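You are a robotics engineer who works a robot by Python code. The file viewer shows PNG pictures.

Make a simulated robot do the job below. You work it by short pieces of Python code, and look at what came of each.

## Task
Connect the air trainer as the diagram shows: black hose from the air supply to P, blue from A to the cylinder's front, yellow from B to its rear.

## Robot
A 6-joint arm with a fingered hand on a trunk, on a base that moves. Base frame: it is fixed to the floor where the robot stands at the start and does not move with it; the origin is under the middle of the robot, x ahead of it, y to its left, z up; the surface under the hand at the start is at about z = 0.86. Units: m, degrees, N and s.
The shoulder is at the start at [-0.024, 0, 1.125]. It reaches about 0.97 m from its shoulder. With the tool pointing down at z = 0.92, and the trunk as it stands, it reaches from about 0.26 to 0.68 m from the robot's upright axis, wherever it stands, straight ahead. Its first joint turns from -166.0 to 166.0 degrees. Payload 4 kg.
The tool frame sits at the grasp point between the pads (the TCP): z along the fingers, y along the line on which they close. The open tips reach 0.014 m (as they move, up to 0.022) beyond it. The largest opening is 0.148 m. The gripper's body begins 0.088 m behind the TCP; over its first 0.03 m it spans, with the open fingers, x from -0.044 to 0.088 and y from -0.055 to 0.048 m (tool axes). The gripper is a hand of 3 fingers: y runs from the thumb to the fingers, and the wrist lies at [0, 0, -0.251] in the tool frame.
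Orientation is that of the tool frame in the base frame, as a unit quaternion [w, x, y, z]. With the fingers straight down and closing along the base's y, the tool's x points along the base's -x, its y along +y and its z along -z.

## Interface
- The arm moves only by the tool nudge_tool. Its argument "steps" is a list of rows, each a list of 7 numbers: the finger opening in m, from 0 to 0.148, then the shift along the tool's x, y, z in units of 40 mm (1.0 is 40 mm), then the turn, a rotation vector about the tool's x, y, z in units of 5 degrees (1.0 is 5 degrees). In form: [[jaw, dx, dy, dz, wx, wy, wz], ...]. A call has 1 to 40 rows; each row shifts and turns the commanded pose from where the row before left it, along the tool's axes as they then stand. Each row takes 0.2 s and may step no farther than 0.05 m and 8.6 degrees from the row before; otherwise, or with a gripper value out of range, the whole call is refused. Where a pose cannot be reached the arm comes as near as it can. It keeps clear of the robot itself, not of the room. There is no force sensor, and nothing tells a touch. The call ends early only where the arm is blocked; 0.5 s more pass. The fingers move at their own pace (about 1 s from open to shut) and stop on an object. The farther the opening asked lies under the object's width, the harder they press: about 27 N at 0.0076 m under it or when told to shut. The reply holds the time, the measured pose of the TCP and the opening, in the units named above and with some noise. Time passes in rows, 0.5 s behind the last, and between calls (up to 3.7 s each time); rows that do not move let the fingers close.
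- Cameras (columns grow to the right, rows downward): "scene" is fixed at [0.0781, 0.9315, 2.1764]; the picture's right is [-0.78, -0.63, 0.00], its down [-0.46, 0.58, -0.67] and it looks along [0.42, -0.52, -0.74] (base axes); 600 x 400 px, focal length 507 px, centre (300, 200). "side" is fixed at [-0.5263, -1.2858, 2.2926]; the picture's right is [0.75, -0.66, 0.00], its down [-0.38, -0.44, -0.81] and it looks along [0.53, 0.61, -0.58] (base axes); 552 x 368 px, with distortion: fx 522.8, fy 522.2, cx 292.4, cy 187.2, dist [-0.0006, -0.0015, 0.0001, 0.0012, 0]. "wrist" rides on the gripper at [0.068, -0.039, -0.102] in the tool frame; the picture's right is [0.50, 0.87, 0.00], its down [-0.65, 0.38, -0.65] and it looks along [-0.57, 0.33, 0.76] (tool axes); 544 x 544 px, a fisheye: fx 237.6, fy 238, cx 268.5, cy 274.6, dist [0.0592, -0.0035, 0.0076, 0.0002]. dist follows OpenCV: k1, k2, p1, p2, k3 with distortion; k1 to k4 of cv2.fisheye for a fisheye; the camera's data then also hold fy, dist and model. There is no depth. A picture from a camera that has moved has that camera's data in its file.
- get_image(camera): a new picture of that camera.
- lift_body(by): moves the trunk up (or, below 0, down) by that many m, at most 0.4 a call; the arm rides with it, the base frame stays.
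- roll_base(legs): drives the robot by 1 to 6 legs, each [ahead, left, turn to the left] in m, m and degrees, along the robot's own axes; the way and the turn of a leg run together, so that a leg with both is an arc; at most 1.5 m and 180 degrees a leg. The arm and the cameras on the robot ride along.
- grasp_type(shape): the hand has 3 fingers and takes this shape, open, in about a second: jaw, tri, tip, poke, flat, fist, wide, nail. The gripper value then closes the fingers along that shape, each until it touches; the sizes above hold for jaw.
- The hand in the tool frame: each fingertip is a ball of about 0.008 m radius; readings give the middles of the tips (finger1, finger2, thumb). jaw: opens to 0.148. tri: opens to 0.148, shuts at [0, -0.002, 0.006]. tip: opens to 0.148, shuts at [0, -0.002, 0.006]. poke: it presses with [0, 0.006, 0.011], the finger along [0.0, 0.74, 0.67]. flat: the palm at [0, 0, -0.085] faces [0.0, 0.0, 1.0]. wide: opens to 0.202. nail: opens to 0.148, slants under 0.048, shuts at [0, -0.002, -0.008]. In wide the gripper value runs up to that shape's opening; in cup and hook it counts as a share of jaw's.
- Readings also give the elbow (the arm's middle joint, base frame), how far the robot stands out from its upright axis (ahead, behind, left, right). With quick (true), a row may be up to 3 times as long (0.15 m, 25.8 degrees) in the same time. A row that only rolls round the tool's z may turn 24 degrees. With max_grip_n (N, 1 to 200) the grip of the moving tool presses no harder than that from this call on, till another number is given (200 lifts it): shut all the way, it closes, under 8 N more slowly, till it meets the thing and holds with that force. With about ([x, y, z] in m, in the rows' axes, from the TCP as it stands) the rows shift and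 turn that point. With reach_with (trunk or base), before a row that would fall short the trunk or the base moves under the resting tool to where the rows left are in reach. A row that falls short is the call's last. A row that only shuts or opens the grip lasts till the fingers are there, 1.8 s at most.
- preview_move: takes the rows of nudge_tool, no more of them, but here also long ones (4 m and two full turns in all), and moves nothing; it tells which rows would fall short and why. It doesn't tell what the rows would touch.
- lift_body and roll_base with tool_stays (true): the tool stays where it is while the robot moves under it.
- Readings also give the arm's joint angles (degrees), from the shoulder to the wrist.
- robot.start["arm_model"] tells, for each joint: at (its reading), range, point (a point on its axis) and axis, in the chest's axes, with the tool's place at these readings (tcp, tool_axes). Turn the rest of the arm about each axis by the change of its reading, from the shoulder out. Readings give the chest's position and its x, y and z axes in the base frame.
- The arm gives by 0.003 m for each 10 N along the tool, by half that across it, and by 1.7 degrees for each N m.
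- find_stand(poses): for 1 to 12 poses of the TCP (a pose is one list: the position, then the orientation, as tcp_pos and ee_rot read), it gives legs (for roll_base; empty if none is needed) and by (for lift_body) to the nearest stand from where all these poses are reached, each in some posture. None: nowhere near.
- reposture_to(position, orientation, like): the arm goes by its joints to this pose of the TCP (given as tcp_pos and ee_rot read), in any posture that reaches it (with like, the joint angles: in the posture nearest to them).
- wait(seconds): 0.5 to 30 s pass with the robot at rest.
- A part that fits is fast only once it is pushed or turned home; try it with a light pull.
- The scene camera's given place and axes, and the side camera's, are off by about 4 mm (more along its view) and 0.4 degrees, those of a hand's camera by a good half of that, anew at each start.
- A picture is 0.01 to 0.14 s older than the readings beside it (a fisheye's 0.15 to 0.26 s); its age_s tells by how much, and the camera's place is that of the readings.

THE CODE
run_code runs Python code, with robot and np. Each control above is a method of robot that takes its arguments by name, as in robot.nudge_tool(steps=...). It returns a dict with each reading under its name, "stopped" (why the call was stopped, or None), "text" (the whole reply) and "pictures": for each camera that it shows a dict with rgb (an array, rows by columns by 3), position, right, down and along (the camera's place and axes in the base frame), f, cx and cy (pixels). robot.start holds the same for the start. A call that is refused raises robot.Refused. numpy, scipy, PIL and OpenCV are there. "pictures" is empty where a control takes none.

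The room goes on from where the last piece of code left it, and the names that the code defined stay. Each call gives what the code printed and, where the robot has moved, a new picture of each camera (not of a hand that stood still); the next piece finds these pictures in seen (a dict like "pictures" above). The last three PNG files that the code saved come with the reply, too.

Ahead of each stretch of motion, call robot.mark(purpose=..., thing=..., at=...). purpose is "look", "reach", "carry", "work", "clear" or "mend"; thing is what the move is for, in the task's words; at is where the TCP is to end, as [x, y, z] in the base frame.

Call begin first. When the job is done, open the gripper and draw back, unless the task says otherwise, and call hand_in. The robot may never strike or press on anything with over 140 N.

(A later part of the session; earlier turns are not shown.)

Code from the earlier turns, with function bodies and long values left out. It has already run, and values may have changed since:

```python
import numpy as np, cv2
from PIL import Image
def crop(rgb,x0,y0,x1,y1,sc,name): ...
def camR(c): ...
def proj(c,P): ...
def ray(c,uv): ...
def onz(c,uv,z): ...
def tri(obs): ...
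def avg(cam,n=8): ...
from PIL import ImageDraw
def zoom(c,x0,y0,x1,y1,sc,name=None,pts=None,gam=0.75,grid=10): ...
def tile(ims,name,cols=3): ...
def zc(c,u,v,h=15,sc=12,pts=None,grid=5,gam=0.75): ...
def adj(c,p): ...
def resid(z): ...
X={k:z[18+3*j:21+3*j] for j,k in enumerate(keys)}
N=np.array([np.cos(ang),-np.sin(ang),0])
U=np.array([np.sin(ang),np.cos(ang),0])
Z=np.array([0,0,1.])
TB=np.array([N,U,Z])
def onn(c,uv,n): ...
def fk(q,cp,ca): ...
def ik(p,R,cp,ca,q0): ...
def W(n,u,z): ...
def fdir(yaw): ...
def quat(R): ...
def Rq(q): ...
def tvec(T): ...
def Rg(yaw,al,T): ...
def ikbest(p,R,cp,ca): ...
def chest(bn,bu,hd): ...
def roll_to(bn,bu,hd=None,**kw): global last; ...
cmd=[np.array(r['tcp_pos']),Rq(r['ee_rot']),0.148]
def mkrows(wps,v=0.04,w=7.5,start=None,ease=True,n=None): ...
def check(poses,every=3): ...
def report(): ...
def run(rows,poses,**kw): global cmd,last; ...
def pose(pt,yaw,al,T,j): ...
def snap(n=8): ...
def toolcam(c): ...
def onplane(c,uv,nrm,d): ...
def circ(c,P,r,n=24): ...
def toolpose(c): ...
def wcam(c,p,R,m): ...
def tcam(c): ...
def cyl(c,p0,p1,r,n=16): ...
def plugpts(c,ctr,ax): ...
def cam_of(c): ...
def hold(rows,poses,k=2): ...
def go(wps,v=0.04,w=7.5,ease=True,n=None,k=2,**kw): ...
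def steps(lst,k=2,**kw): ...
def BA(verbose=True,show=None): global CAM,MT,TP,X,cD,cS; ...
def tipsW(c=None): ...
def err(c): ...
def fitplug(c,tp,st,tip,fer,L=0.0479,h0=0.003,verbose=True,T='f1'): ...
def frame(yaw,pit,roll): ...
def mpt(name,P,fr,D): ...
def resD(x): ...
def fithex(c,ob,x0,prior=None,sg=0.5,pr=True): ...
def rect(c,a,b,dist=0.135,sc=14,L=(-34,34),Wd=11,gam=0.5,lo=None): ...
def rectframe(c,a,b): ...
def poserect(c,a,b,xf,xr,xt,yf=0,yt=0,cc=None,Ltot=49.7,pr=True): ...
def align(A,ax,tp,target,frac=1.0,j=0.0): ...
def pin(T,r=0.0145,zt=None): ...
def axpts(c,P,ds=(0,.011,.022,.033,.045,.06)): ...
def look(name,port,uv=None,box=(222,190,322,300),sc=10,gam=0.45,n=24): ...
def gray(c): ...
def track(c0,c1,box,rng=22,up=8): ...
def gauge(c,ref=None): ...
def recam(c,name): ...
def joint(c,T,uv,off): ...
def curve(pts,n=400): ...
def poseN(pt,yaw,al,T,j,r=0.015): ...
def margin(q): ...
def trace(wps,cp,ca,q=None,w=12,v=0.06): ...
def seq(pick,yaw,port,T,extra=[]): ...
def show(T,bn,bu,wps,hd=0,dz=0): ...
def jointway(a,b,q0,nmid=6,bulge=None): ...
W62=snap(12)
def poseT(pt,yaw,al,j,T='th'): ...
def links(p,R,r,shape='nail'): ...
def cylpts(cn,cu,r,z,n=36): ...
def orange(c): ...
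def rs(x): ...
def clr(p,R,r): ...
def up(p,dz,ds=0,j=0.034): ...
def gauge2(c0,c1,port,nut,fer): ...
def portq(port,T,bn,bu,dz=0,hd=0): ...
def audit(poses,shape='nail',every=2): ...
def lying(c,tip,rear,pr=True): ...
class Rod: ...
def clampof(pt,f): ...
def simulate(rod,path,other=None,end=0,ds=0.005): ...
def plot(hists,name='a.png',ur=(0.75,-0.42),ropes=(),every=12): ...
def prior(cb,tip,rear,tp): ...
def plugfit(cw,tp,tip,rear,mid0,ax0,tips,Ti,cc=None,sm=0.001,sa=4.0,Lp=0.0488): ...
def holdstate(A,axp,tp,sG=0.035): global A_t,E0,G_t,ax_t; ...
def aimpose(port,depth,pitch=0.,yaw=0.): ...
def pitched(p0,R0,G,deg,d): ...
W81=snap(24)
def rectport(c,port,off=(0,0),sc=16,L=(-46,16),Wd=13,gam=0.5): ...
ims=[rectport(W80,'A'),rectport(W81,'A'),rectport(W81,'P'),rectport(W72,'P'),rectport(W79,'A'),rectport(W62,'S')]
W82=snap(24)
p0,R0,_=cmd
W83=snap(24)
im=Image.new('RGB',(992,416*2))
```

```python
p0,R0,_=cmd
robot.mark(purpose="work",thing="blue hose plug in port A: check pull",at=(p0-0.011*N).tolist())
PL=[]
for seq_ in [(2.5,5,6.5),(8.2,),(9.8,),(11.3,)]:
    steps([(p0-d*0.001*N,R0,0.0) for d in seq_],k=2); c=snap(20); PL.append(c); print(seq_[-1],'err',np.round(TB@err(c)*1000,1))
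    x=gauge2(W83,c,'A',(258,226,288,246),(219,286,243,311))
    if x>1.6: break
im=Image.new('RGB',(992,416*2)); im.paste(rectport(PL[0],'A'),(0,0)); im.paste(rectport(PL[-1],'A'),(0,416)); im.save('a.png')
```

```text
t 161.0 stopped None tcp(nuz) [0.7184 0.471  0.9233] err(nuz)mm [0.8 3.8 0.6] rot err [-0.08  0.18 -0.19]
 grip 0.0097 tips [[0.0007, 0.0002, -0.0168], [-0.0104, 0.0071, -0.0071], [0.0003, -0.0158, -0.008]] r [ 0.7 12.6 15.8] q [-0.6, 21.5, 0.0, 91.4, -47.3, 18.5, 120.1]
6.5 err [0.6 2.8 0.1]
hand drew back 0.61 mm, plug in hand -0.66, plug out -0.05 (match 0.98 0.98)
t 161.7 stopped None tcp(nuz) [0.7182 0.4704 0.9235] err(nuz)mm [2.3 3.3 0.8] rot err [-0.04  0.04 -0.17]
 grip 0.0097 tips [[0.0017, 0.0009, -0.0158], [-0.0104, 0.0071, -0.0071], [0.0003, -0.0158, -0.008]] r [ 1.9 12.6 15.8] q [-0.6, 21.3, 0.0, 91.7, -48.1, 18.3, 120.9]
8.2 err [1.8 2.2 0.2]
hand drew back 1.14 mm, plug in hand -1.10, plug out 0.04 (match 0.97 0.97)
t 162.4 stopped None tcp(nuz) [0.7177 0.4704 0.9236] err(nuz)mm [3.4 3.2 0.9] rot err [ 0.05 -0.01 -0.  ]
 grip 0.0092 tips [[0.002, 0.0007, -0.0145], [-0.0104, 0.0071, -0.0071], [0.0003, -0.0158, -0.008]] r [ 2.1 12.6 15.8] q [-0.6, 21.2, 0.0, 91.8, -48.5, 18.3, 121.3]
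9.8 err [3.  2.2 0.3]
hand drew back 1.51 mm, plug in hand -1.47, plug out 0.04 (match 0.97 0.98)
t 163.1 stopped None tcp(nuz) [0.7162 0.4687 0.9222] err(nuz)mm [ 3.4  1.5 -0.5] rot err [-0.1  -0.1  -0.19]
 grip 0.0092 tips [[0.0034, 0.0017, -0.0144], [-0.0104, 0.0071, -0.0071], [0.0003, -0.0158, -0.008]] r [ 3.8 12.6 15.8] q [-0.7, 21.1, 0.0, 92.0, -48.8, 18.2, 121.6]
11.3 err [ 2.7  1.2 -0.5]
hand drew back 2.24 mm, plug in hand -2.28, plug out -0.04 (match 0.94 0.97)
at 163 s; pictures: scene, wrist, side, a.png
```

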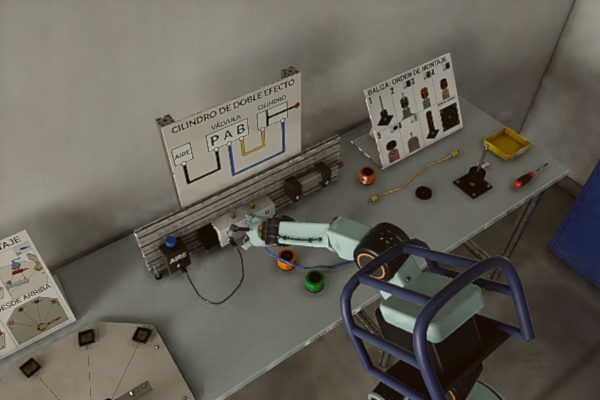

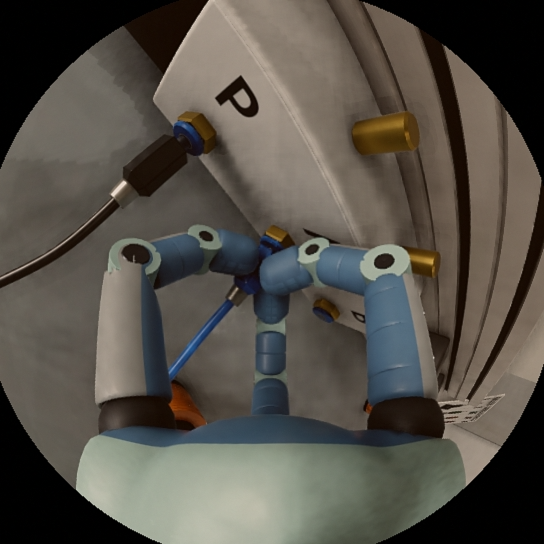

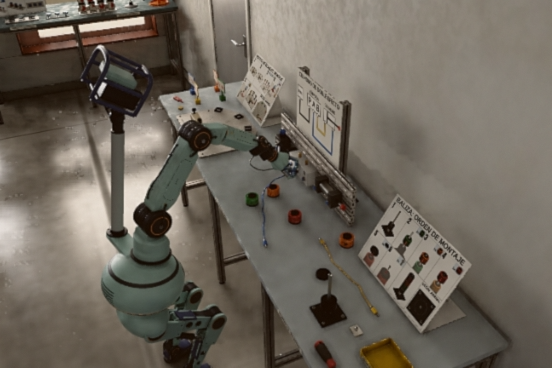

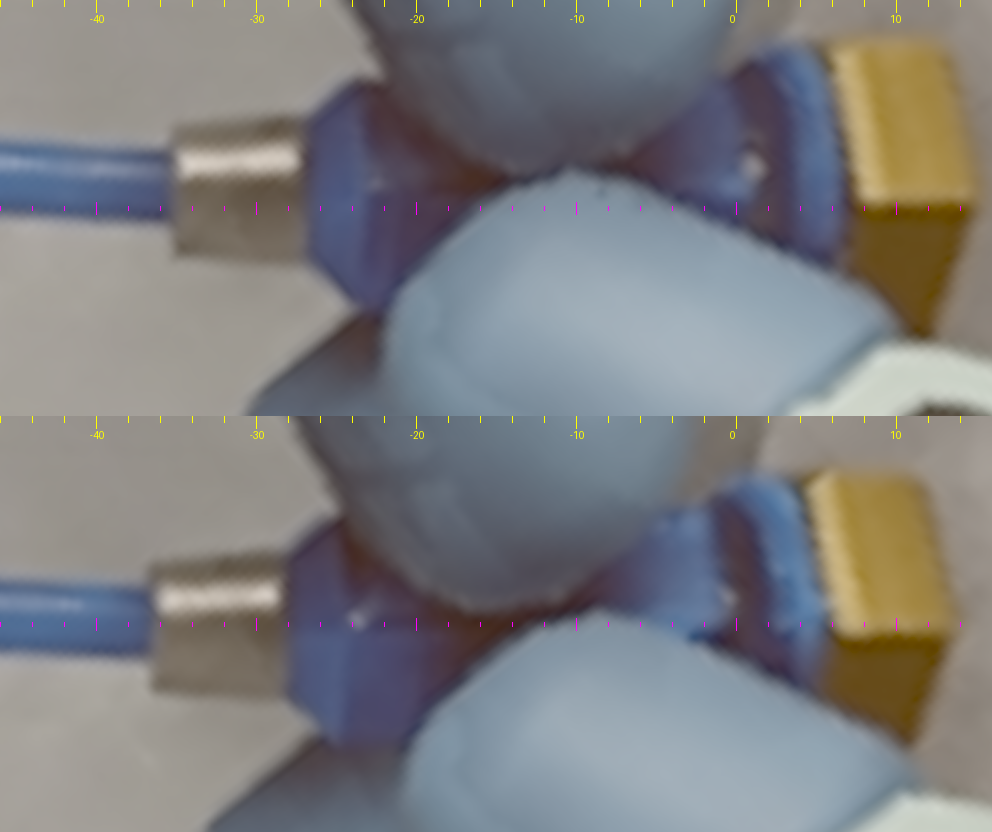

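```python
def portpose(port,x,dz,al,T,j,yaw=0.,du=0.):
    """side fingers (when shut) x mm from the mouth, dz mm above the axis"""
    return poseN(X[port]+x*0.001*N+dz*0.001*Z+du*0.001*U,yaw,al,T,j,r=0.0135)
p0,R0,_=cmd
rel=[(p0-0.002*N,R0,0.0),(p0-0.005*N,R0,0.008),(p0-0.009*N+0.001*Z,R0,0.016),(p0-0.015*N+0.004*Z,R0,0.024)]
g=portpose('P',-30.5+0.8,-0.5+1.0,45,'f1',0.026,du=-0.8)
wp=[(p0-0.024*N+0.022*Z+0.004*U,R0,0.026),portpose('P',-42,31,45,'f1',0.026,du=-35),portpose('P',-39,22,45,'f1',0.026,du=-4),portpose('P',-33,5,45,'f1',0.026,du=-0.8),g]
rows,poses=mkrows(wp,v=0.014,w=5,start=rel[-1]); print(len(rows)); audit(poses,every=1)
```

```text
10
0 [0.695 0.467 0.932] lean 44 minz 0.918 maxn 0.725 cam [0.66 0.54 1.03] [ -1  18   0  96 -52  18 125] 0.0
1 [0.69  0.469 0.942] lean 44 minz 0.928 maxn 0.720 cam [0.65 0.54 1.04] [ -2  16   0  97 -50  19 123] 0.0
2 [0.688 0.477 0.947] lean 44 minz 0.932 maxn 0.719 cam [0.65 0.55 1.05] [ -2  16   0  97 -50  19 123] 0.0
3 [0.69  0.491 0.949] lean 45 minz 0.934 maxn 0.720 cam [0.65 0.56 1.05] [ -4  16   0  96 -50  20 123] 0.0
4 [0.691 0.506 0.95 ] lean 45 minz 0.935 maxn 0.721 cam [0.65 0.57 1.05] [ -5  17   0  94 -50  20 123] 0.0
5 [0.692 0.522 0.947] lean 45 minz 0.933 maxn 0.722 cam [0.65 0.59 1.05] [ -7  18   0  93 -52  22 125] 0.0
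6 [0.693 0.535 0.943] lean 45 minz 0.928 maxn 0.723 cam [0.65 0.6  1.04] [ -8  19   0  92 -53  23 127] 0.0
7 [0.697 0.539 0.933] lean 45 minz 0.919 maxn 0.727 cam [0.65 0.61 1.03] [ -8  21   0  91 -55  22 129] 0.0
8 [0.701 0.54  0.923] lean 45 minz 0.908 maxn 0.731 cam [0.66 0.61 1.02] [ -8  22   0  91 -57  22 131] 0.0
9 [0.704 0.54  0.919] lean 45 minz 0.904 maxn 0.733 cam [0.66 0.61 1.02] [ -8  23   0  91 -57  22 131] 0.0
max joint step 4.5
at 163 s; pictures: none, as the robot has not moved
```

```python
J=0.022
g=portpose('P',-31.3+0.8,-0.5+1.0,45,'f1',J,du=-0.8)
rel=[(p0-0.002*N,R0,0.0),(p0-0.005*N,R0,0.008),(p0-0.009*N+0.001*Z,R0,0.016),(p0-0.015*N+0.004*Z,R0,J)]
wp=[(p0-0.024*N+0.022*Z+0.004*U,R0,J),portpose('P',-42,31,45,'f1',J,du=-35),portpose('P',-40,22,45,'f1',J,du=-4),portpose('P',-34,6,45,'f1',J,du=-0.8),g]
rows,poses=mkrows(wp,v=0.014,w=5,start=rel[-1])
robot.mark(purpose="clear",thing="blue hose plug in port A",at=rel[-1][0].tolist())
steps(rel,k=0,max_grip_n=4)
robot.mark(purpose="mend",thing="black hose plug in port P",at=g[0].tolist())
run(*hold(rows,poses,2))
W84=snap(20); print(tipsW(W84),np.round(TB@err(W84)*1000,1))
im=Image.new('RGB',(992,416*2)); im.paste(rectport(W84,'P'),(0,0)); im.paste(rectport(W84,'A'),(0,416)); im.save('a.png')
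```

```text
t 164.4 stopped None tcp(nuz) [0.6964 0.4659 0.9266] err(nuz)mm [-1.4 -1.3 -0.1] rot err [-0.18  0.1  -0.22]
 grip 0.0209 tips [[0.0133, 0.008, -0.0098], [-0.0171, 0.0103, -0.0087], [-0.0002, -0.0208, -0.0075]] r [15.5 20.  20.8] q [-1.1, 18.4, 0.0, 96.2, -52.4, 17.8, 125.5]
t 166.9 stopped None tcp(nuz) [0.7024 0.5405 0.918 ] err(nuz)mm [-0.3  0.5 -1. ] rot err [0.3  0.11 0.07]
 grip 0.0218 tips [[0.0154, 0.0088, -0.0083], [-0.0171, 0.0103, -0.0087], [-0.0001, -0.0193, -0.0084]] r [17.7 20.  19.3] q [-8.0, 22.9, 0.0, 90.5, -56.7, 21.4, 131.1]
[[0.7089 0.5405 0.9357]
 [0.6893 0.523  0.9166]
 [0.6894 0.5571 0.9164]] [-0.5  0.5 -1.8]
at 167 s; pictures: scene, wrist, side, a.png
```

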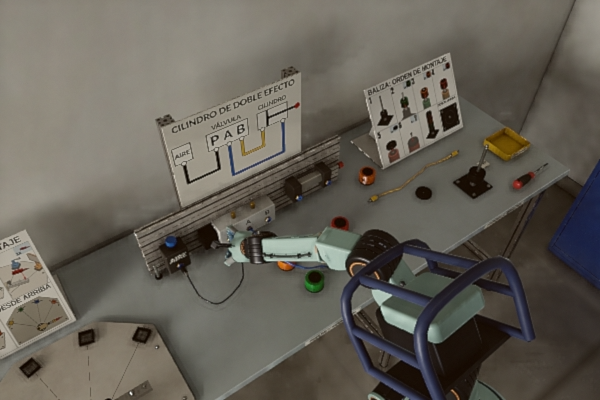

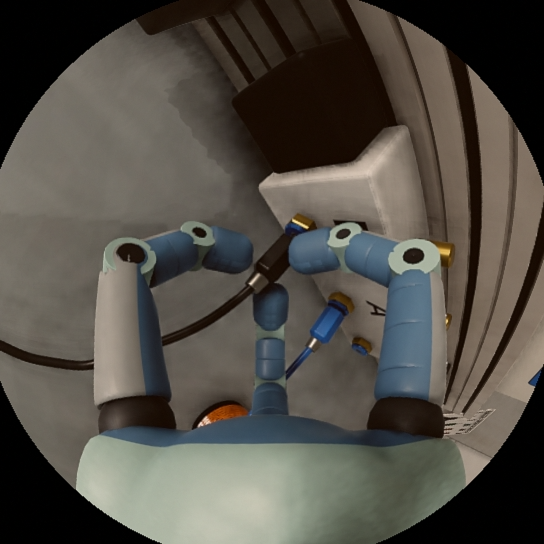

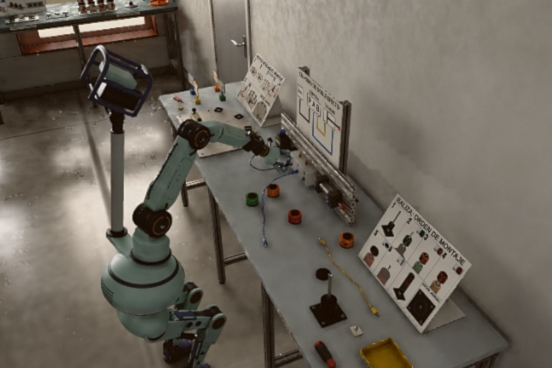

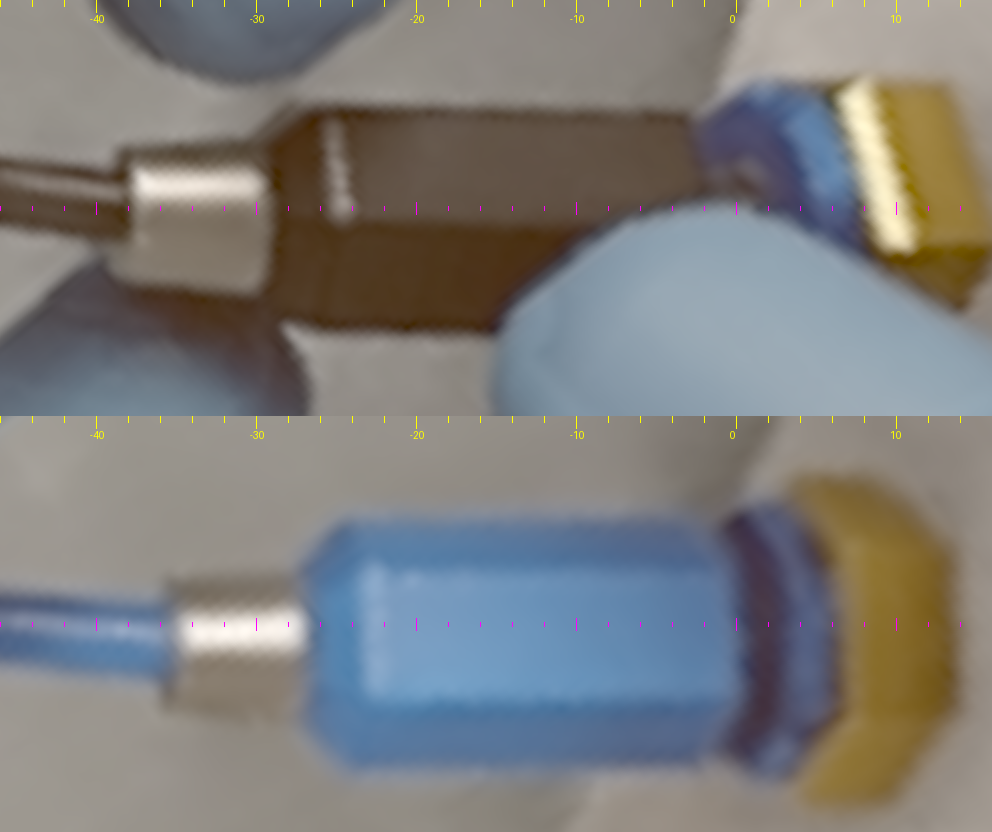

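```python
p0,R0,_=cmd
robot.mark(purpose="work",thing="black hose plug into port P: press home",at=(p0+0.009*N).tolist())
steps([(p0,R0,0.0)],k=1,max_grip_n=12)
W85=snap(20); e85=err(W85); print(tipsW(W85),np.round(TB@e85*1000,1))
def off(dn,du=0,dz=0): return (p0+0.001*(dn*N+(du-0.1*dn)*U+(dz-0.2*dn)*Z),R0,0.0)
uvP=proj(cam_of(W85),X['P']); NUTB=(int(uvP[0])-8,int(uvP[1])-20,int(uvP[0])+20,int(uvP[1])-2); f_=proj(cam_of(W85),X['P']-0.036*N); FERB=(int(f_[0])-11,int(f_[1])-8,int(f_[0])+8,int(f_[1])+12)
steps([off(2.5),off(5),off(7)],k=2); W86=snap(20); print(np.round(TB@(err(W86)-e85)*1000,1),'moved',np.round(TB@(toolpose(W86)[0]-toolpose(W85)[0])*1000,1)); x=gauge2(W85,W86,'P',NUTB,FERB)
im=Image.new('RGB',(992,416*2)); im.paste(rectport(W85,'P'),(0,0)); im.paste(rectport(W86,'P'),(0,416)); im.save('a.png')
```

```text
t 167.9 stopped None tcp(nuz) [0.702  0.5405 0.9186] err(nuz)mm [-0.8  0.5 -0.4] rot err [ 0.1  -0.01 -0.  ]
 grip 0.0155 tips [[0.0142, 0.0083, -0.0092], [-0.0116, 0.0064, -0.0085], [0.0004, -0.0149, -0.0086]] r [16.4 13.2 14.9] q [-8.0, 22.8, 0.0, 90.6, -56.9, 21.4, 131.3]
[[0.7067 0.5406 0.9359]
 [0.6907 0.5293 0.9189]
 [0.6904 0.5538 0.9188]] [-1.2  0.7 -1.3]
t 169.0 stopped None tcp(nuz) [0.7035 0.541  0.918 ] err(nuz)mm [-6.3  1.8  0.4] rot err [0.15 0.03 0.14]
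 grip 0.0166 tips [[0.0133, 0.0067, -0.01], [-0.0135, 0.0069, -0.0088], [0.0004, -0.0149, -0.0086]] r [14.9 15.2 14.9] q [-7.7, 23.2, 0.0, 89.9, -55.6, 21.3, 129.8]
[-5.5  0.2  2. ] moved [ 1.5 -0.5  0.6]
hand drew back -1.85 mm, plug in hand 0.97, plug out -0.88 (match 0.98 0.85)
at 169 s; pictures: scene, wrist, side, a.png
```

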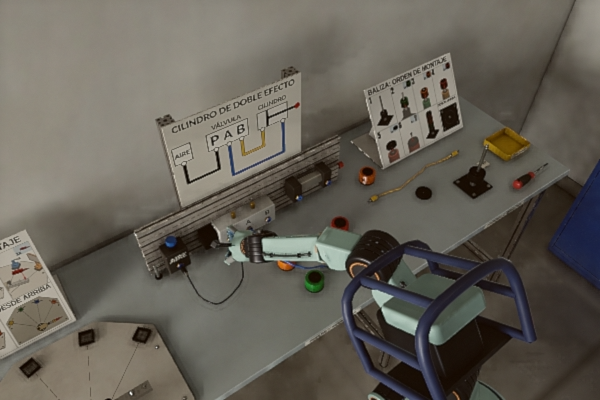

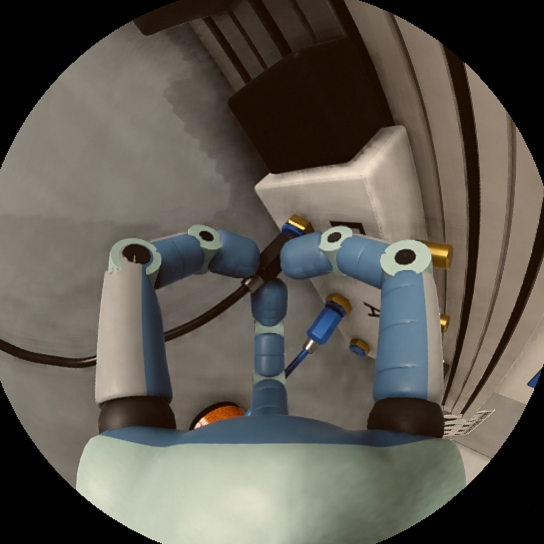

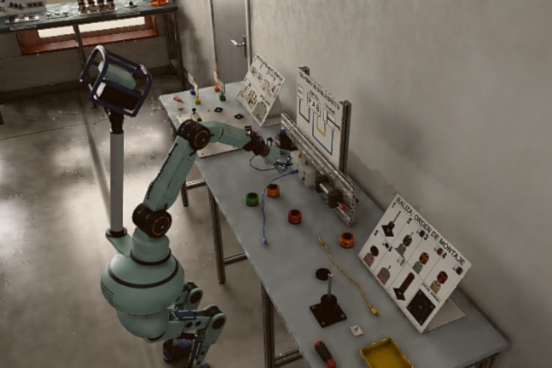

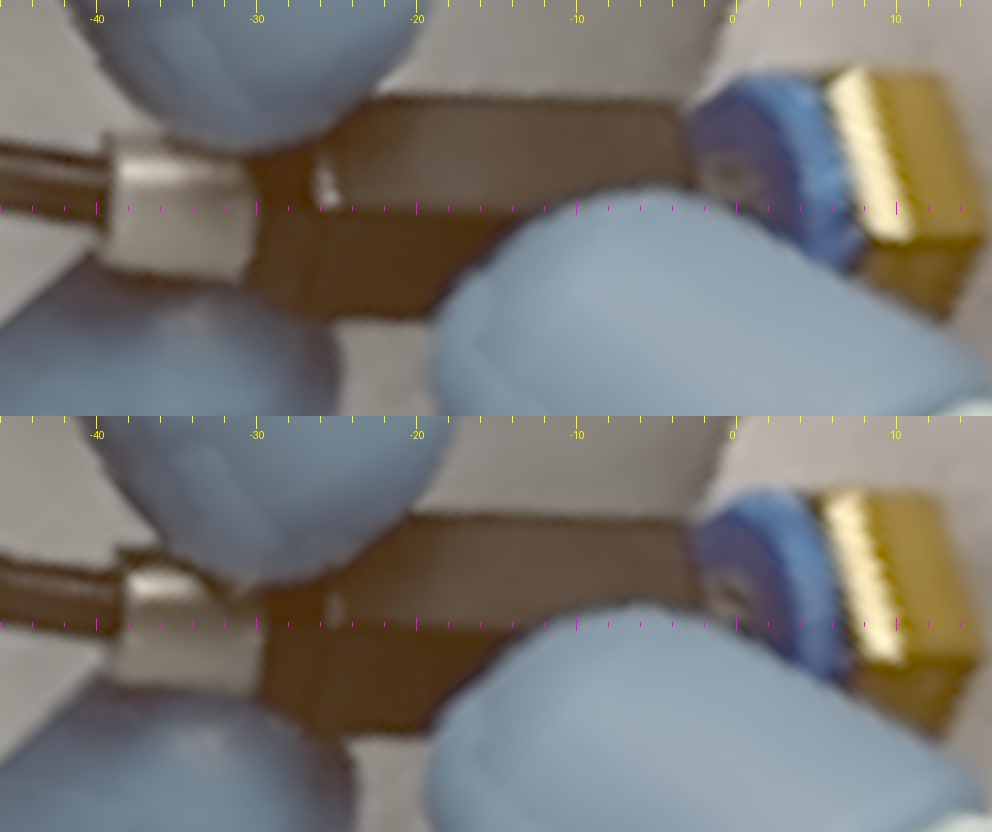

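```python
steps([off(8.5,0,-1.3),off(9.5,1.2,-0.3),off(10,0,1.0),off(10,-1.2,0),off(10,0,-0.5)],k=2,max_grip_n=18); W87=snap(20)
print(tipsW(W87),np.round(TB@(err(W87)-e85)*1000,1),'moved',np.round(TB@(toolpose(W87)[0]-toolpose(W85)[0])*1000,1)); x=gauge2(W85,W87,'P',NUTB,FERB)
im=Image.new('RGB',(992,416*2)); im.paste(rectport(W86,'P'),(0,0)); im.paste(rectport(W87,'P'),(0,416)); im.save('a.png')
```

```text
t 170.5 stopped None tcp(nuz) [0.7067 0.5402 0.9195] err(nuz)mm [-6.   1.3  3. ] rot err [0.15 0.03 0.14]
 grip 0.0173 tips [[0.0128, 0.0061, -0.0101], [-0.0131, 0.0055, -0.0087], [0.0002, -0.0162, -0.0087]] r [14.2 14.2 16.2] q [-7.5, 23.5, 0.0, 89.4, -54.8, 21.3, 128.9]
[[0.7091 0.5411 0.9361]
 [0.694  0.5287 0.919 ]
 [0.6945 0.5541 0.9196]] [-5.3  0.3  3.7] moved [ 4.7 -0.7  1.2]
hand drew back -4.10 mm, plug in hand 2.38, plug out -1.72 (match 0.98 0.84)
at 171 s; pictures: scene, wrist, side, a.png
```

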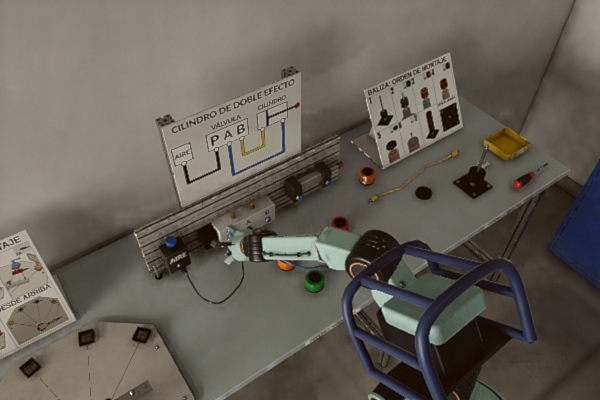

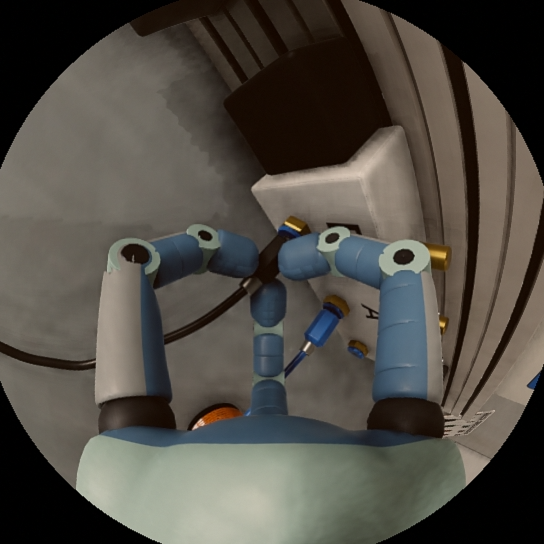

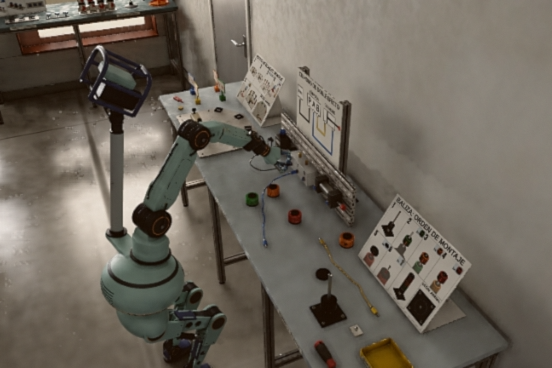

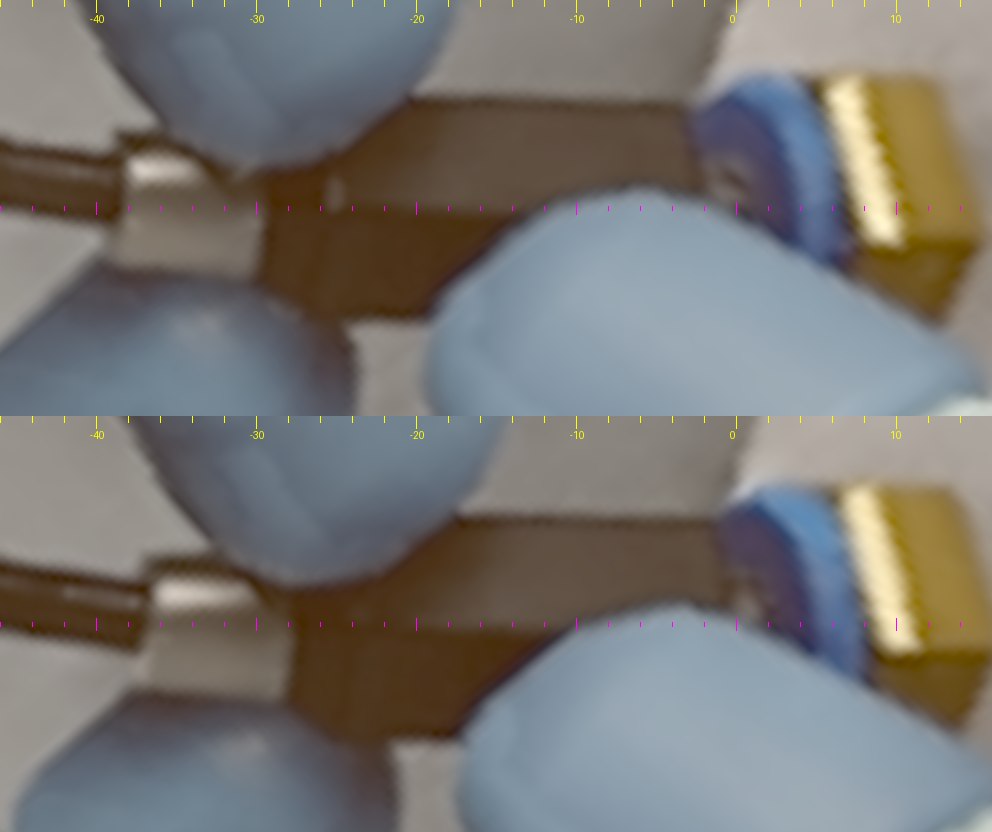

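```python
steps([off(11,0.3,1.5),off(12,1.3,0.6),off(12.7,0.3,-0.5),off(13.2,-0.7,0.8),off(13.2,0.3,1.6),off(13.2,0.3,0.8)],k=2,max_grip_n=22); W88=snap(20)
print(tipsW(W88),np.round(TB@(err(W88)-e85)*1000,1),'moved',np.round(TB@(toolpose(W88)[0]-toolpose(W85)[0])*1000,1)); x=gauge2(W85,W88,'P',NUTB,FERB)
im=Image.new('RGB',(992,416*2)); im.paste(rectport(W87,'P'),(0,0)); im.paste(rectport(W88,'P'),(0,416)); im.save('a.png')
```

```text
t 172.4 stopped None tcp(nuz) [0.7103 0.5402 0.9198] err(nuz)mm [-5.6  1.3  2.6] rot err [ 0.19 -0.06  0.16]
 grip 0.0169 tips [[0.0112, 0.0061, -0.0103], [-0.0141, 0.0059, -0.0091], [0.0002, -0.0162, -0.0087]] r [12.8 15.3 16.2] q [-7.5, 24.0, 0.0, 88.5, -54.3, 21.5, 128.3]
[[0.7117 0.5399 0.9357]
 [0.697  0.5274 0.9193]
 [0.6982 0.5537 0.92  ]] [-4.8 -0.   3.5] moved [ 8.4 -1.1  1.7]
hand drew back -8.40 mm, plug in hand 3.00, plug out -5.40 (match 0.95 0.87)
at 172 s; pictures: scene, wrist, side, a.png
```

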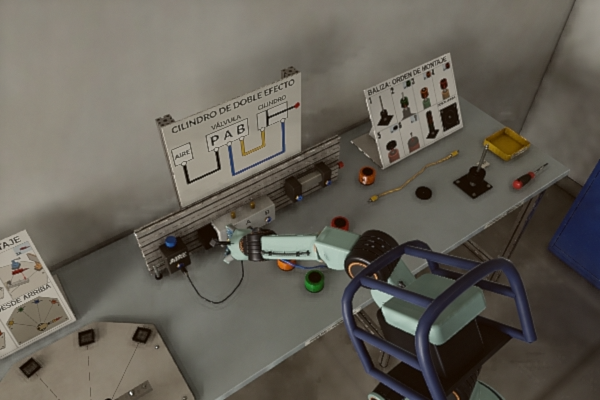

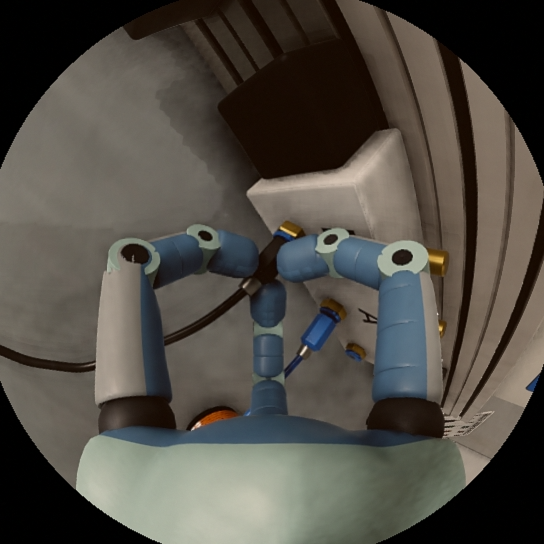

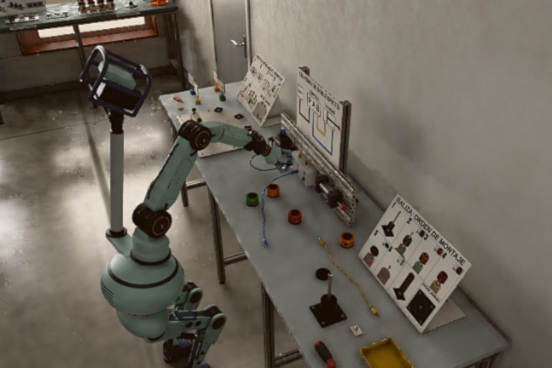

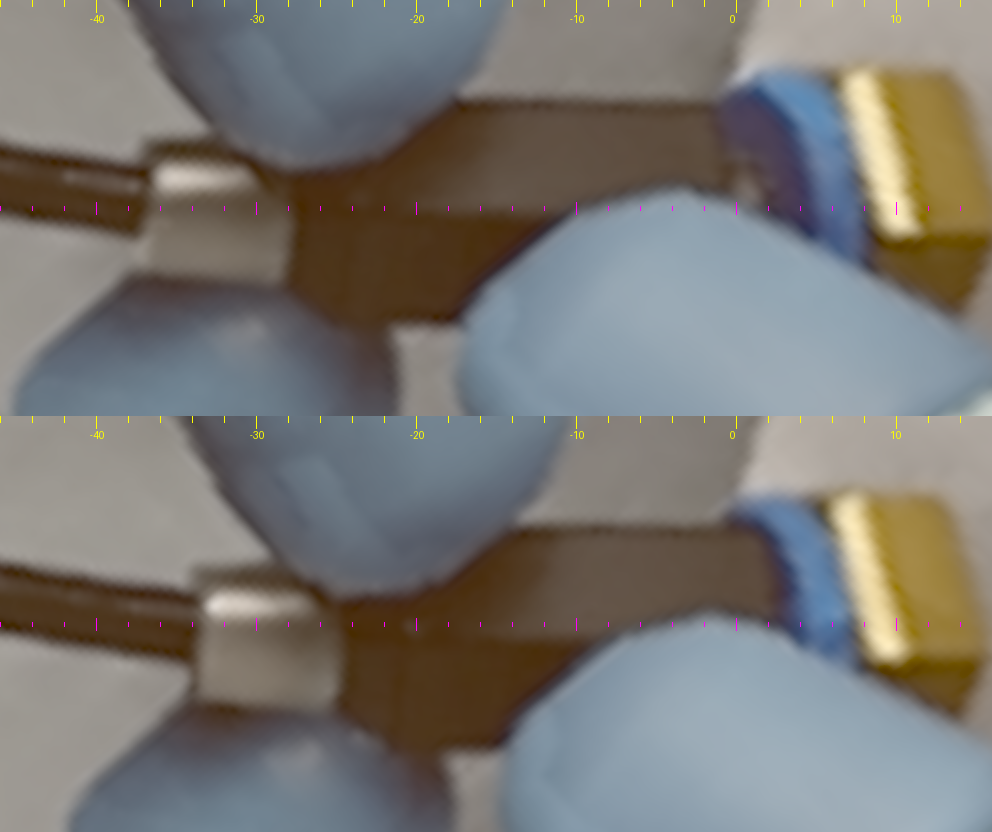

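```python
steps([off(14.2,0.9,1.6),off(15,0.5,0.6),off(15,0.4,1.2)],k=2); W89=snap(20)
print(tipsW(W89),np.round(TB@(err(W89)-e85)*1000,1),'moved',np.round(TB@(toolpose(W89)[0]-toolpose(W85)[0])*1000,1))
def boxes(c,port,x=-32,T='f1'):
    cc=cam_of(c); a=proj(cc,X[port]+0.008*N); f_=proj(cc,X[port]+x*0.001*N)
    return ((int(a[0])-13,int(a[1])-12,int(a[0])+11,int(a[1])+5) if T=='f1' else (int(a[0])-13,int(a[1])-12,int(a[0])+15,int(a[1])+6)),((int(f_[0])-12,int(f_[1])-7,int(f_[0])+7,int(f_[1])+12) if T=='f1' else (int(f_[0])-9,int(f_[1])-6,int(f_[0])+12,int(f_[1])+12))
B88=boxes(W88,'P'); x=gauge2(W88,W89,'P',*B88)
im=Image.new('RGB',(992,416*3)); im.paste(rectport(W88,'P'),(0,0)); im.paste(rectport(W89,'P'),(0,416)); im.paste(rectport(W89,'A'),(0,832)); im.save('a.png')
```

```text
t 173.5 stopped None tcp(nuz) [0.7111 0.54   0.9201] err(nuz)mm [-6.7  1.2  2.9] rot err [ 0.19 -0.06  0.16]
 grip 0.0169 tips [[0.0107, 0.0055, -0.0109], [-0.0141, 0.0059, -0.0091], [0.0002, -0.0162, -0.0087]] r [12.  15.3 16.2] q [-7.4, 24.0, 0.0, 88.3, -54.2, 21.5, 128.2]
[[0.7119 0.5402 0.9353]
 [0.6982 0.5275 0.9189]
 [0.6994 0.5538 0.9196]] [-5.4  0.1  3.1] moved [ 9.6 -1.   1.3]
hand drew back -1.18 mm, plug in hand 0.93, plug out -0.25 (match 0.98 0.97)
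at 174 s; pictures: scene, wrist, side, a.png
```

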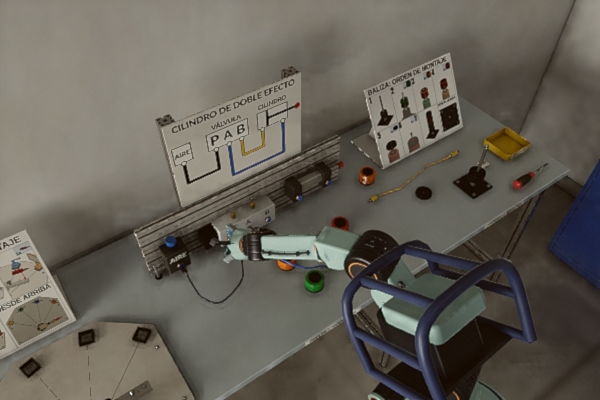

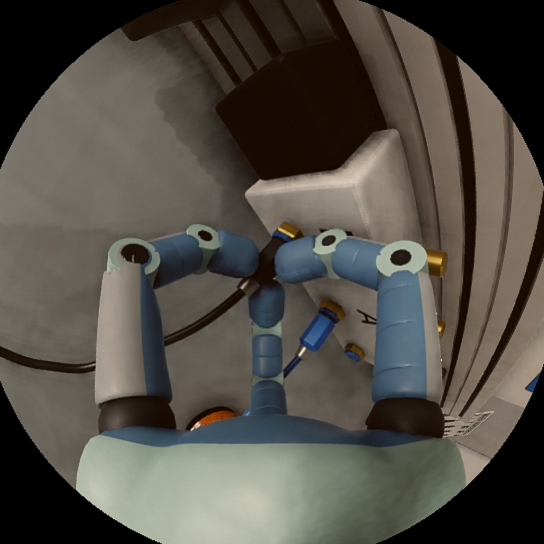

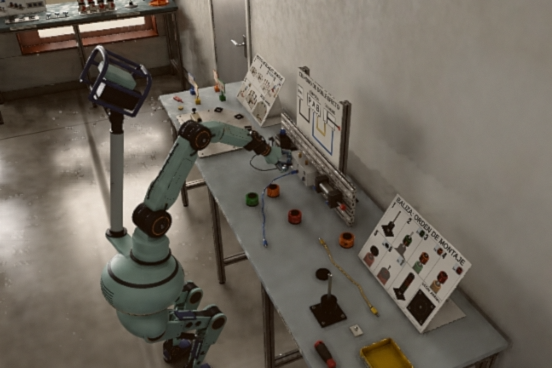

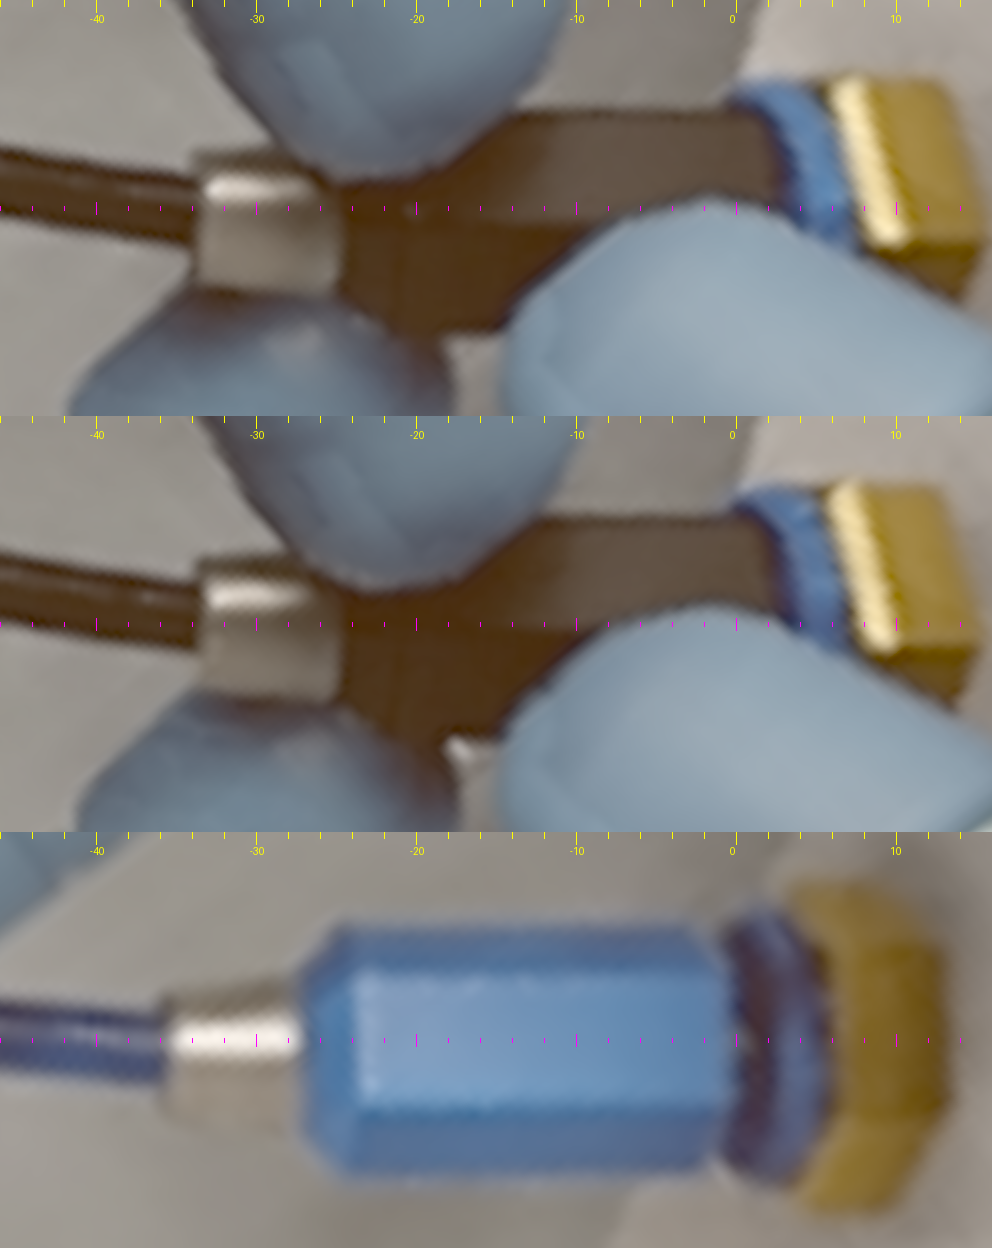

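```python
robot.mark(purpose="work",thing="black hose plug in port P: light pull",at=off(4.5)[0].tolist())
def at(dn,du,dz): return (p0+0.001*(dn*N+du*U+dz*Z),R0,0.0)
steps([at(12,-1,-0.8),at(9,-1,0.5),at(6.5,-1,1.2),at(4.8,-0.8,1.6)],k=2); W90=snap(20)
print(tipsW(W90),np.round(TB@(err(W90)-e85)*1000,1)); x=gauge2(W89,W90,'P',*boxes(W89,'P'))
im=Image.new('RGB',(992,416*2)); im.paste(rectport(W89,'P'),(0,0)); im.paste(rectport(W90,'P'),(0,416)); im.save('a.png')
```

```text
t 175.2 stopped None tcp(nuz) [0.7065 0.5395 0.9199] err(nuz)mm [-1.   0.4 -0.7] rot err [0.02 0.13 0.07]
 grip 0.0141 tips [[0.0107, 0.0069, -0.0094], [-0.012, 0.0057, -0.0088], [0.0002, -0.0148, -0.0088]] r [12.7 13.3 14.8] q [-7.6, 23.2, 0.0, 89.6, -54.9, 21.5, 129.1]
[[0.7084 0.5381 0.9349]
 [0.6945 0.5278 0.9201]
 [0.6947 0.5516 0.9204]] [-0.3 -1.2 -0.1]
hand drew back 4.93 mm, plug in hand -2.96, plug out 1.97 (match 0.94 0.52)
at 175 s; pictures: scene, wrist, side, a.png
```

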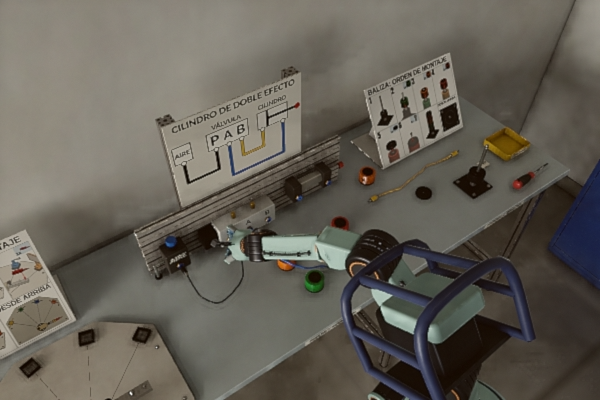

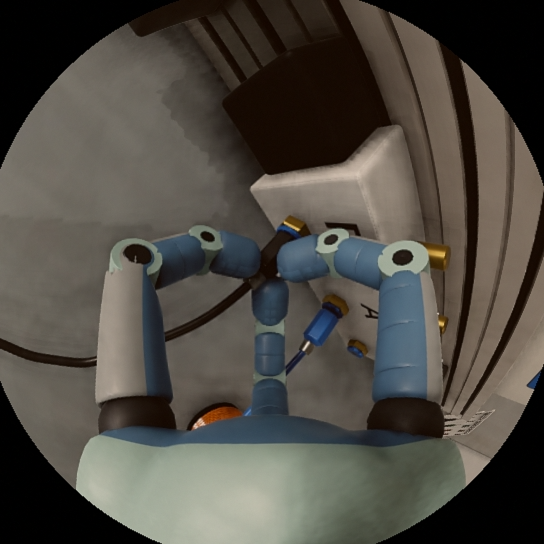

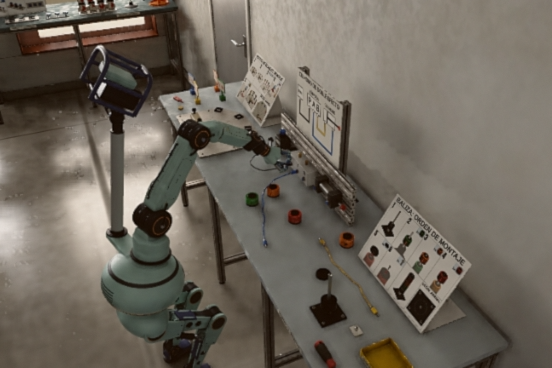

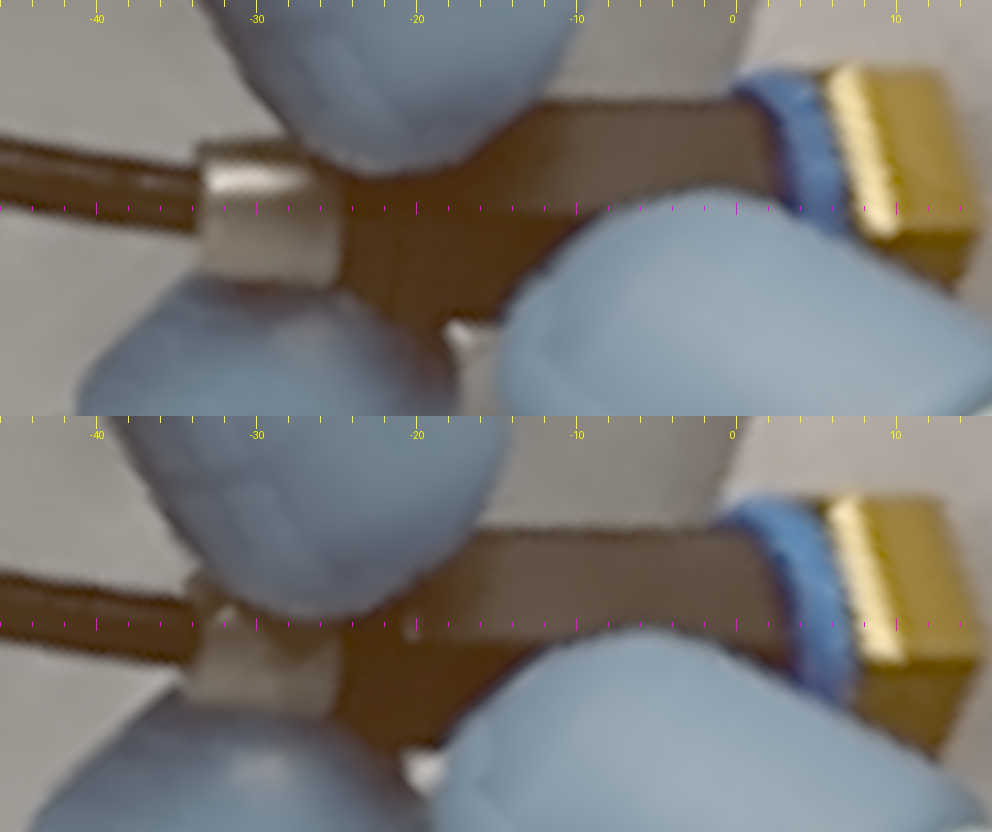

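```python
p1,R1,_=cmd
steps([(p1-0.002*N,R1,0.0),(p1-0.0035*N,R1,0.0)],k=1,max_grip_n=14); W91=snap(12); print(np.round(TB@(err(W91)-e85)*1000,1))
rel=[(p1-0.006*N,R1,0.016),(p1-0.011*N+0.004*Z,R1,J)]
g=portpose('S',-31.3+0.8,-1.8+1.3,45,'f1',J,du=-0.5)
wp=[portpose('P',-46,24,45,'f1',J,du=4),portpose('P',-50,33,45,'f1',J,du=40),portpose('S',-47,32,45,'f1',J,du=-40),portpose('S',-41,22,45,'f1',J,du=-4),portpose('S',-34,5,45,'f1',J,du=-0.5),g]
rows,poses=mkrows(wp,v=0.02,w=5,start=rel[-1]); print(len(rows)); audit(poses,every=3)
robot.mark(purpose="clear",thing="black hose plug in port P",at=rel[-1][0].tolist())
steps(rel,k=0)
robot.mark(purpose="mend",thing="black hose plug in the air supply",at=g[0].tolist())
run(*hold(rows,poses,2))
W92=snap(20); print(tipsW(W92),np.round(TB@err(W92)*1000,1))
im=Image.new('RGB',(992,416*3)); im.paste(rectport(W91,'P'),(0,0)); im.paste(rectport(W92,'S'),(0,416)); im.paste(rectport(W92,'P'),(0,832)); im.save('a.png')
```

```text
t 176.3 stopped None tcp(nuz) [0.7047 0.539  0.9207] err(nuz)mm [ 0.7 -0.2  0.1] rot err [0.15 0.03 0.14]
 grip 0.0116 tips [[0.0094, 0.006, -0.0106], [-0.0108, 0.006, -0.0081], [0.0002, -0.0137, -0.0077]] r [11.2 12.4 13.7] q [-7.7, 22.9, 0.0, 90.1, -55.6, 21.4, 129.9]
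[ 2.  -0.8  1.1]
14
0 [0.694 0.54  0.93 ] lean 45 minz 0.916 maxn 0.722 cam [0.65 0.61 1.03] [ -8  21   0  92 -56  22 130] 0.0
3 [0.684 0.573 0.951] lean 45 minz 0.937 maxn 0.712 cam [0.64 0.64 1.05] [-12  20   0  89 -53  27 129] 0.0
6 [0.683 0.628 0.951] lean 45 minz 0.937 maxn 0.711 cam [0.64 0.7  1.05] [-18  24   0  82 -53  33 131] 0.0
9 [0.687 0.685 0.95 ] lean 45 minz 0.936 maxn 0.716 cam [0.64 0.75 1.05] [-22  30   0  73 -51  38 130] 0.0
12 [0.7   0.71  0.923] lean 45 minz 0.909 maxn 0.728 cam [0.66 0.78 1.02] [-23  36   0  66 -52  39 130] 0.0
13 [0.702 0.71  0.919] lean 45 minz 0.905 maxn 0.731 cam [0.66 0.78 1.02] [-23  37   0  66 -52  39 130] 0.0
max joint step 3.8
t 177.2 stopped None tcp(nuz) [0.6982 0.5398 0.9231] err(nuz)mm [ 1.7  0.6 -1.5] rot err [ 0.14 -0.11  0.02]
 grip 0.0206 tips [[0.0144, 0.0076, -0.0101], [-0.0158, 0.0087, -0.0084], [-0.0005, -0.0192, -0.009]] r [16.3 18.  19.2] q [-8.1, 21.6, 0.0, 91.7, -56.6, 21.6, 131.2]
t 180.5 stopped None tcp(nuz) [0.7027 0.7108 0.9169] err(nuz)mm [ 0.2  0.7 -1.6] rot err [ 0.14 -0.11  0.02]
 grip 0.0221 tips [[0.0175, 0.0093, -0.0075], [-0.0169, 0.0082, -0.008], [-0.0005, -0.0192, -0.009]] r [19.8 18.8 19.2] q [-22.9, 36.9, 0.0, 65.9, -51.6, 39.1, 130.7]
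[[0.7111 0.711  0.9355]
 [0.6893 0.6948 0.9143]
 [0.689  0.7268 0.9155]] [-0.   0.3 -2.3]
at 181 s; pictures: scene, wrist, side, a.png
```

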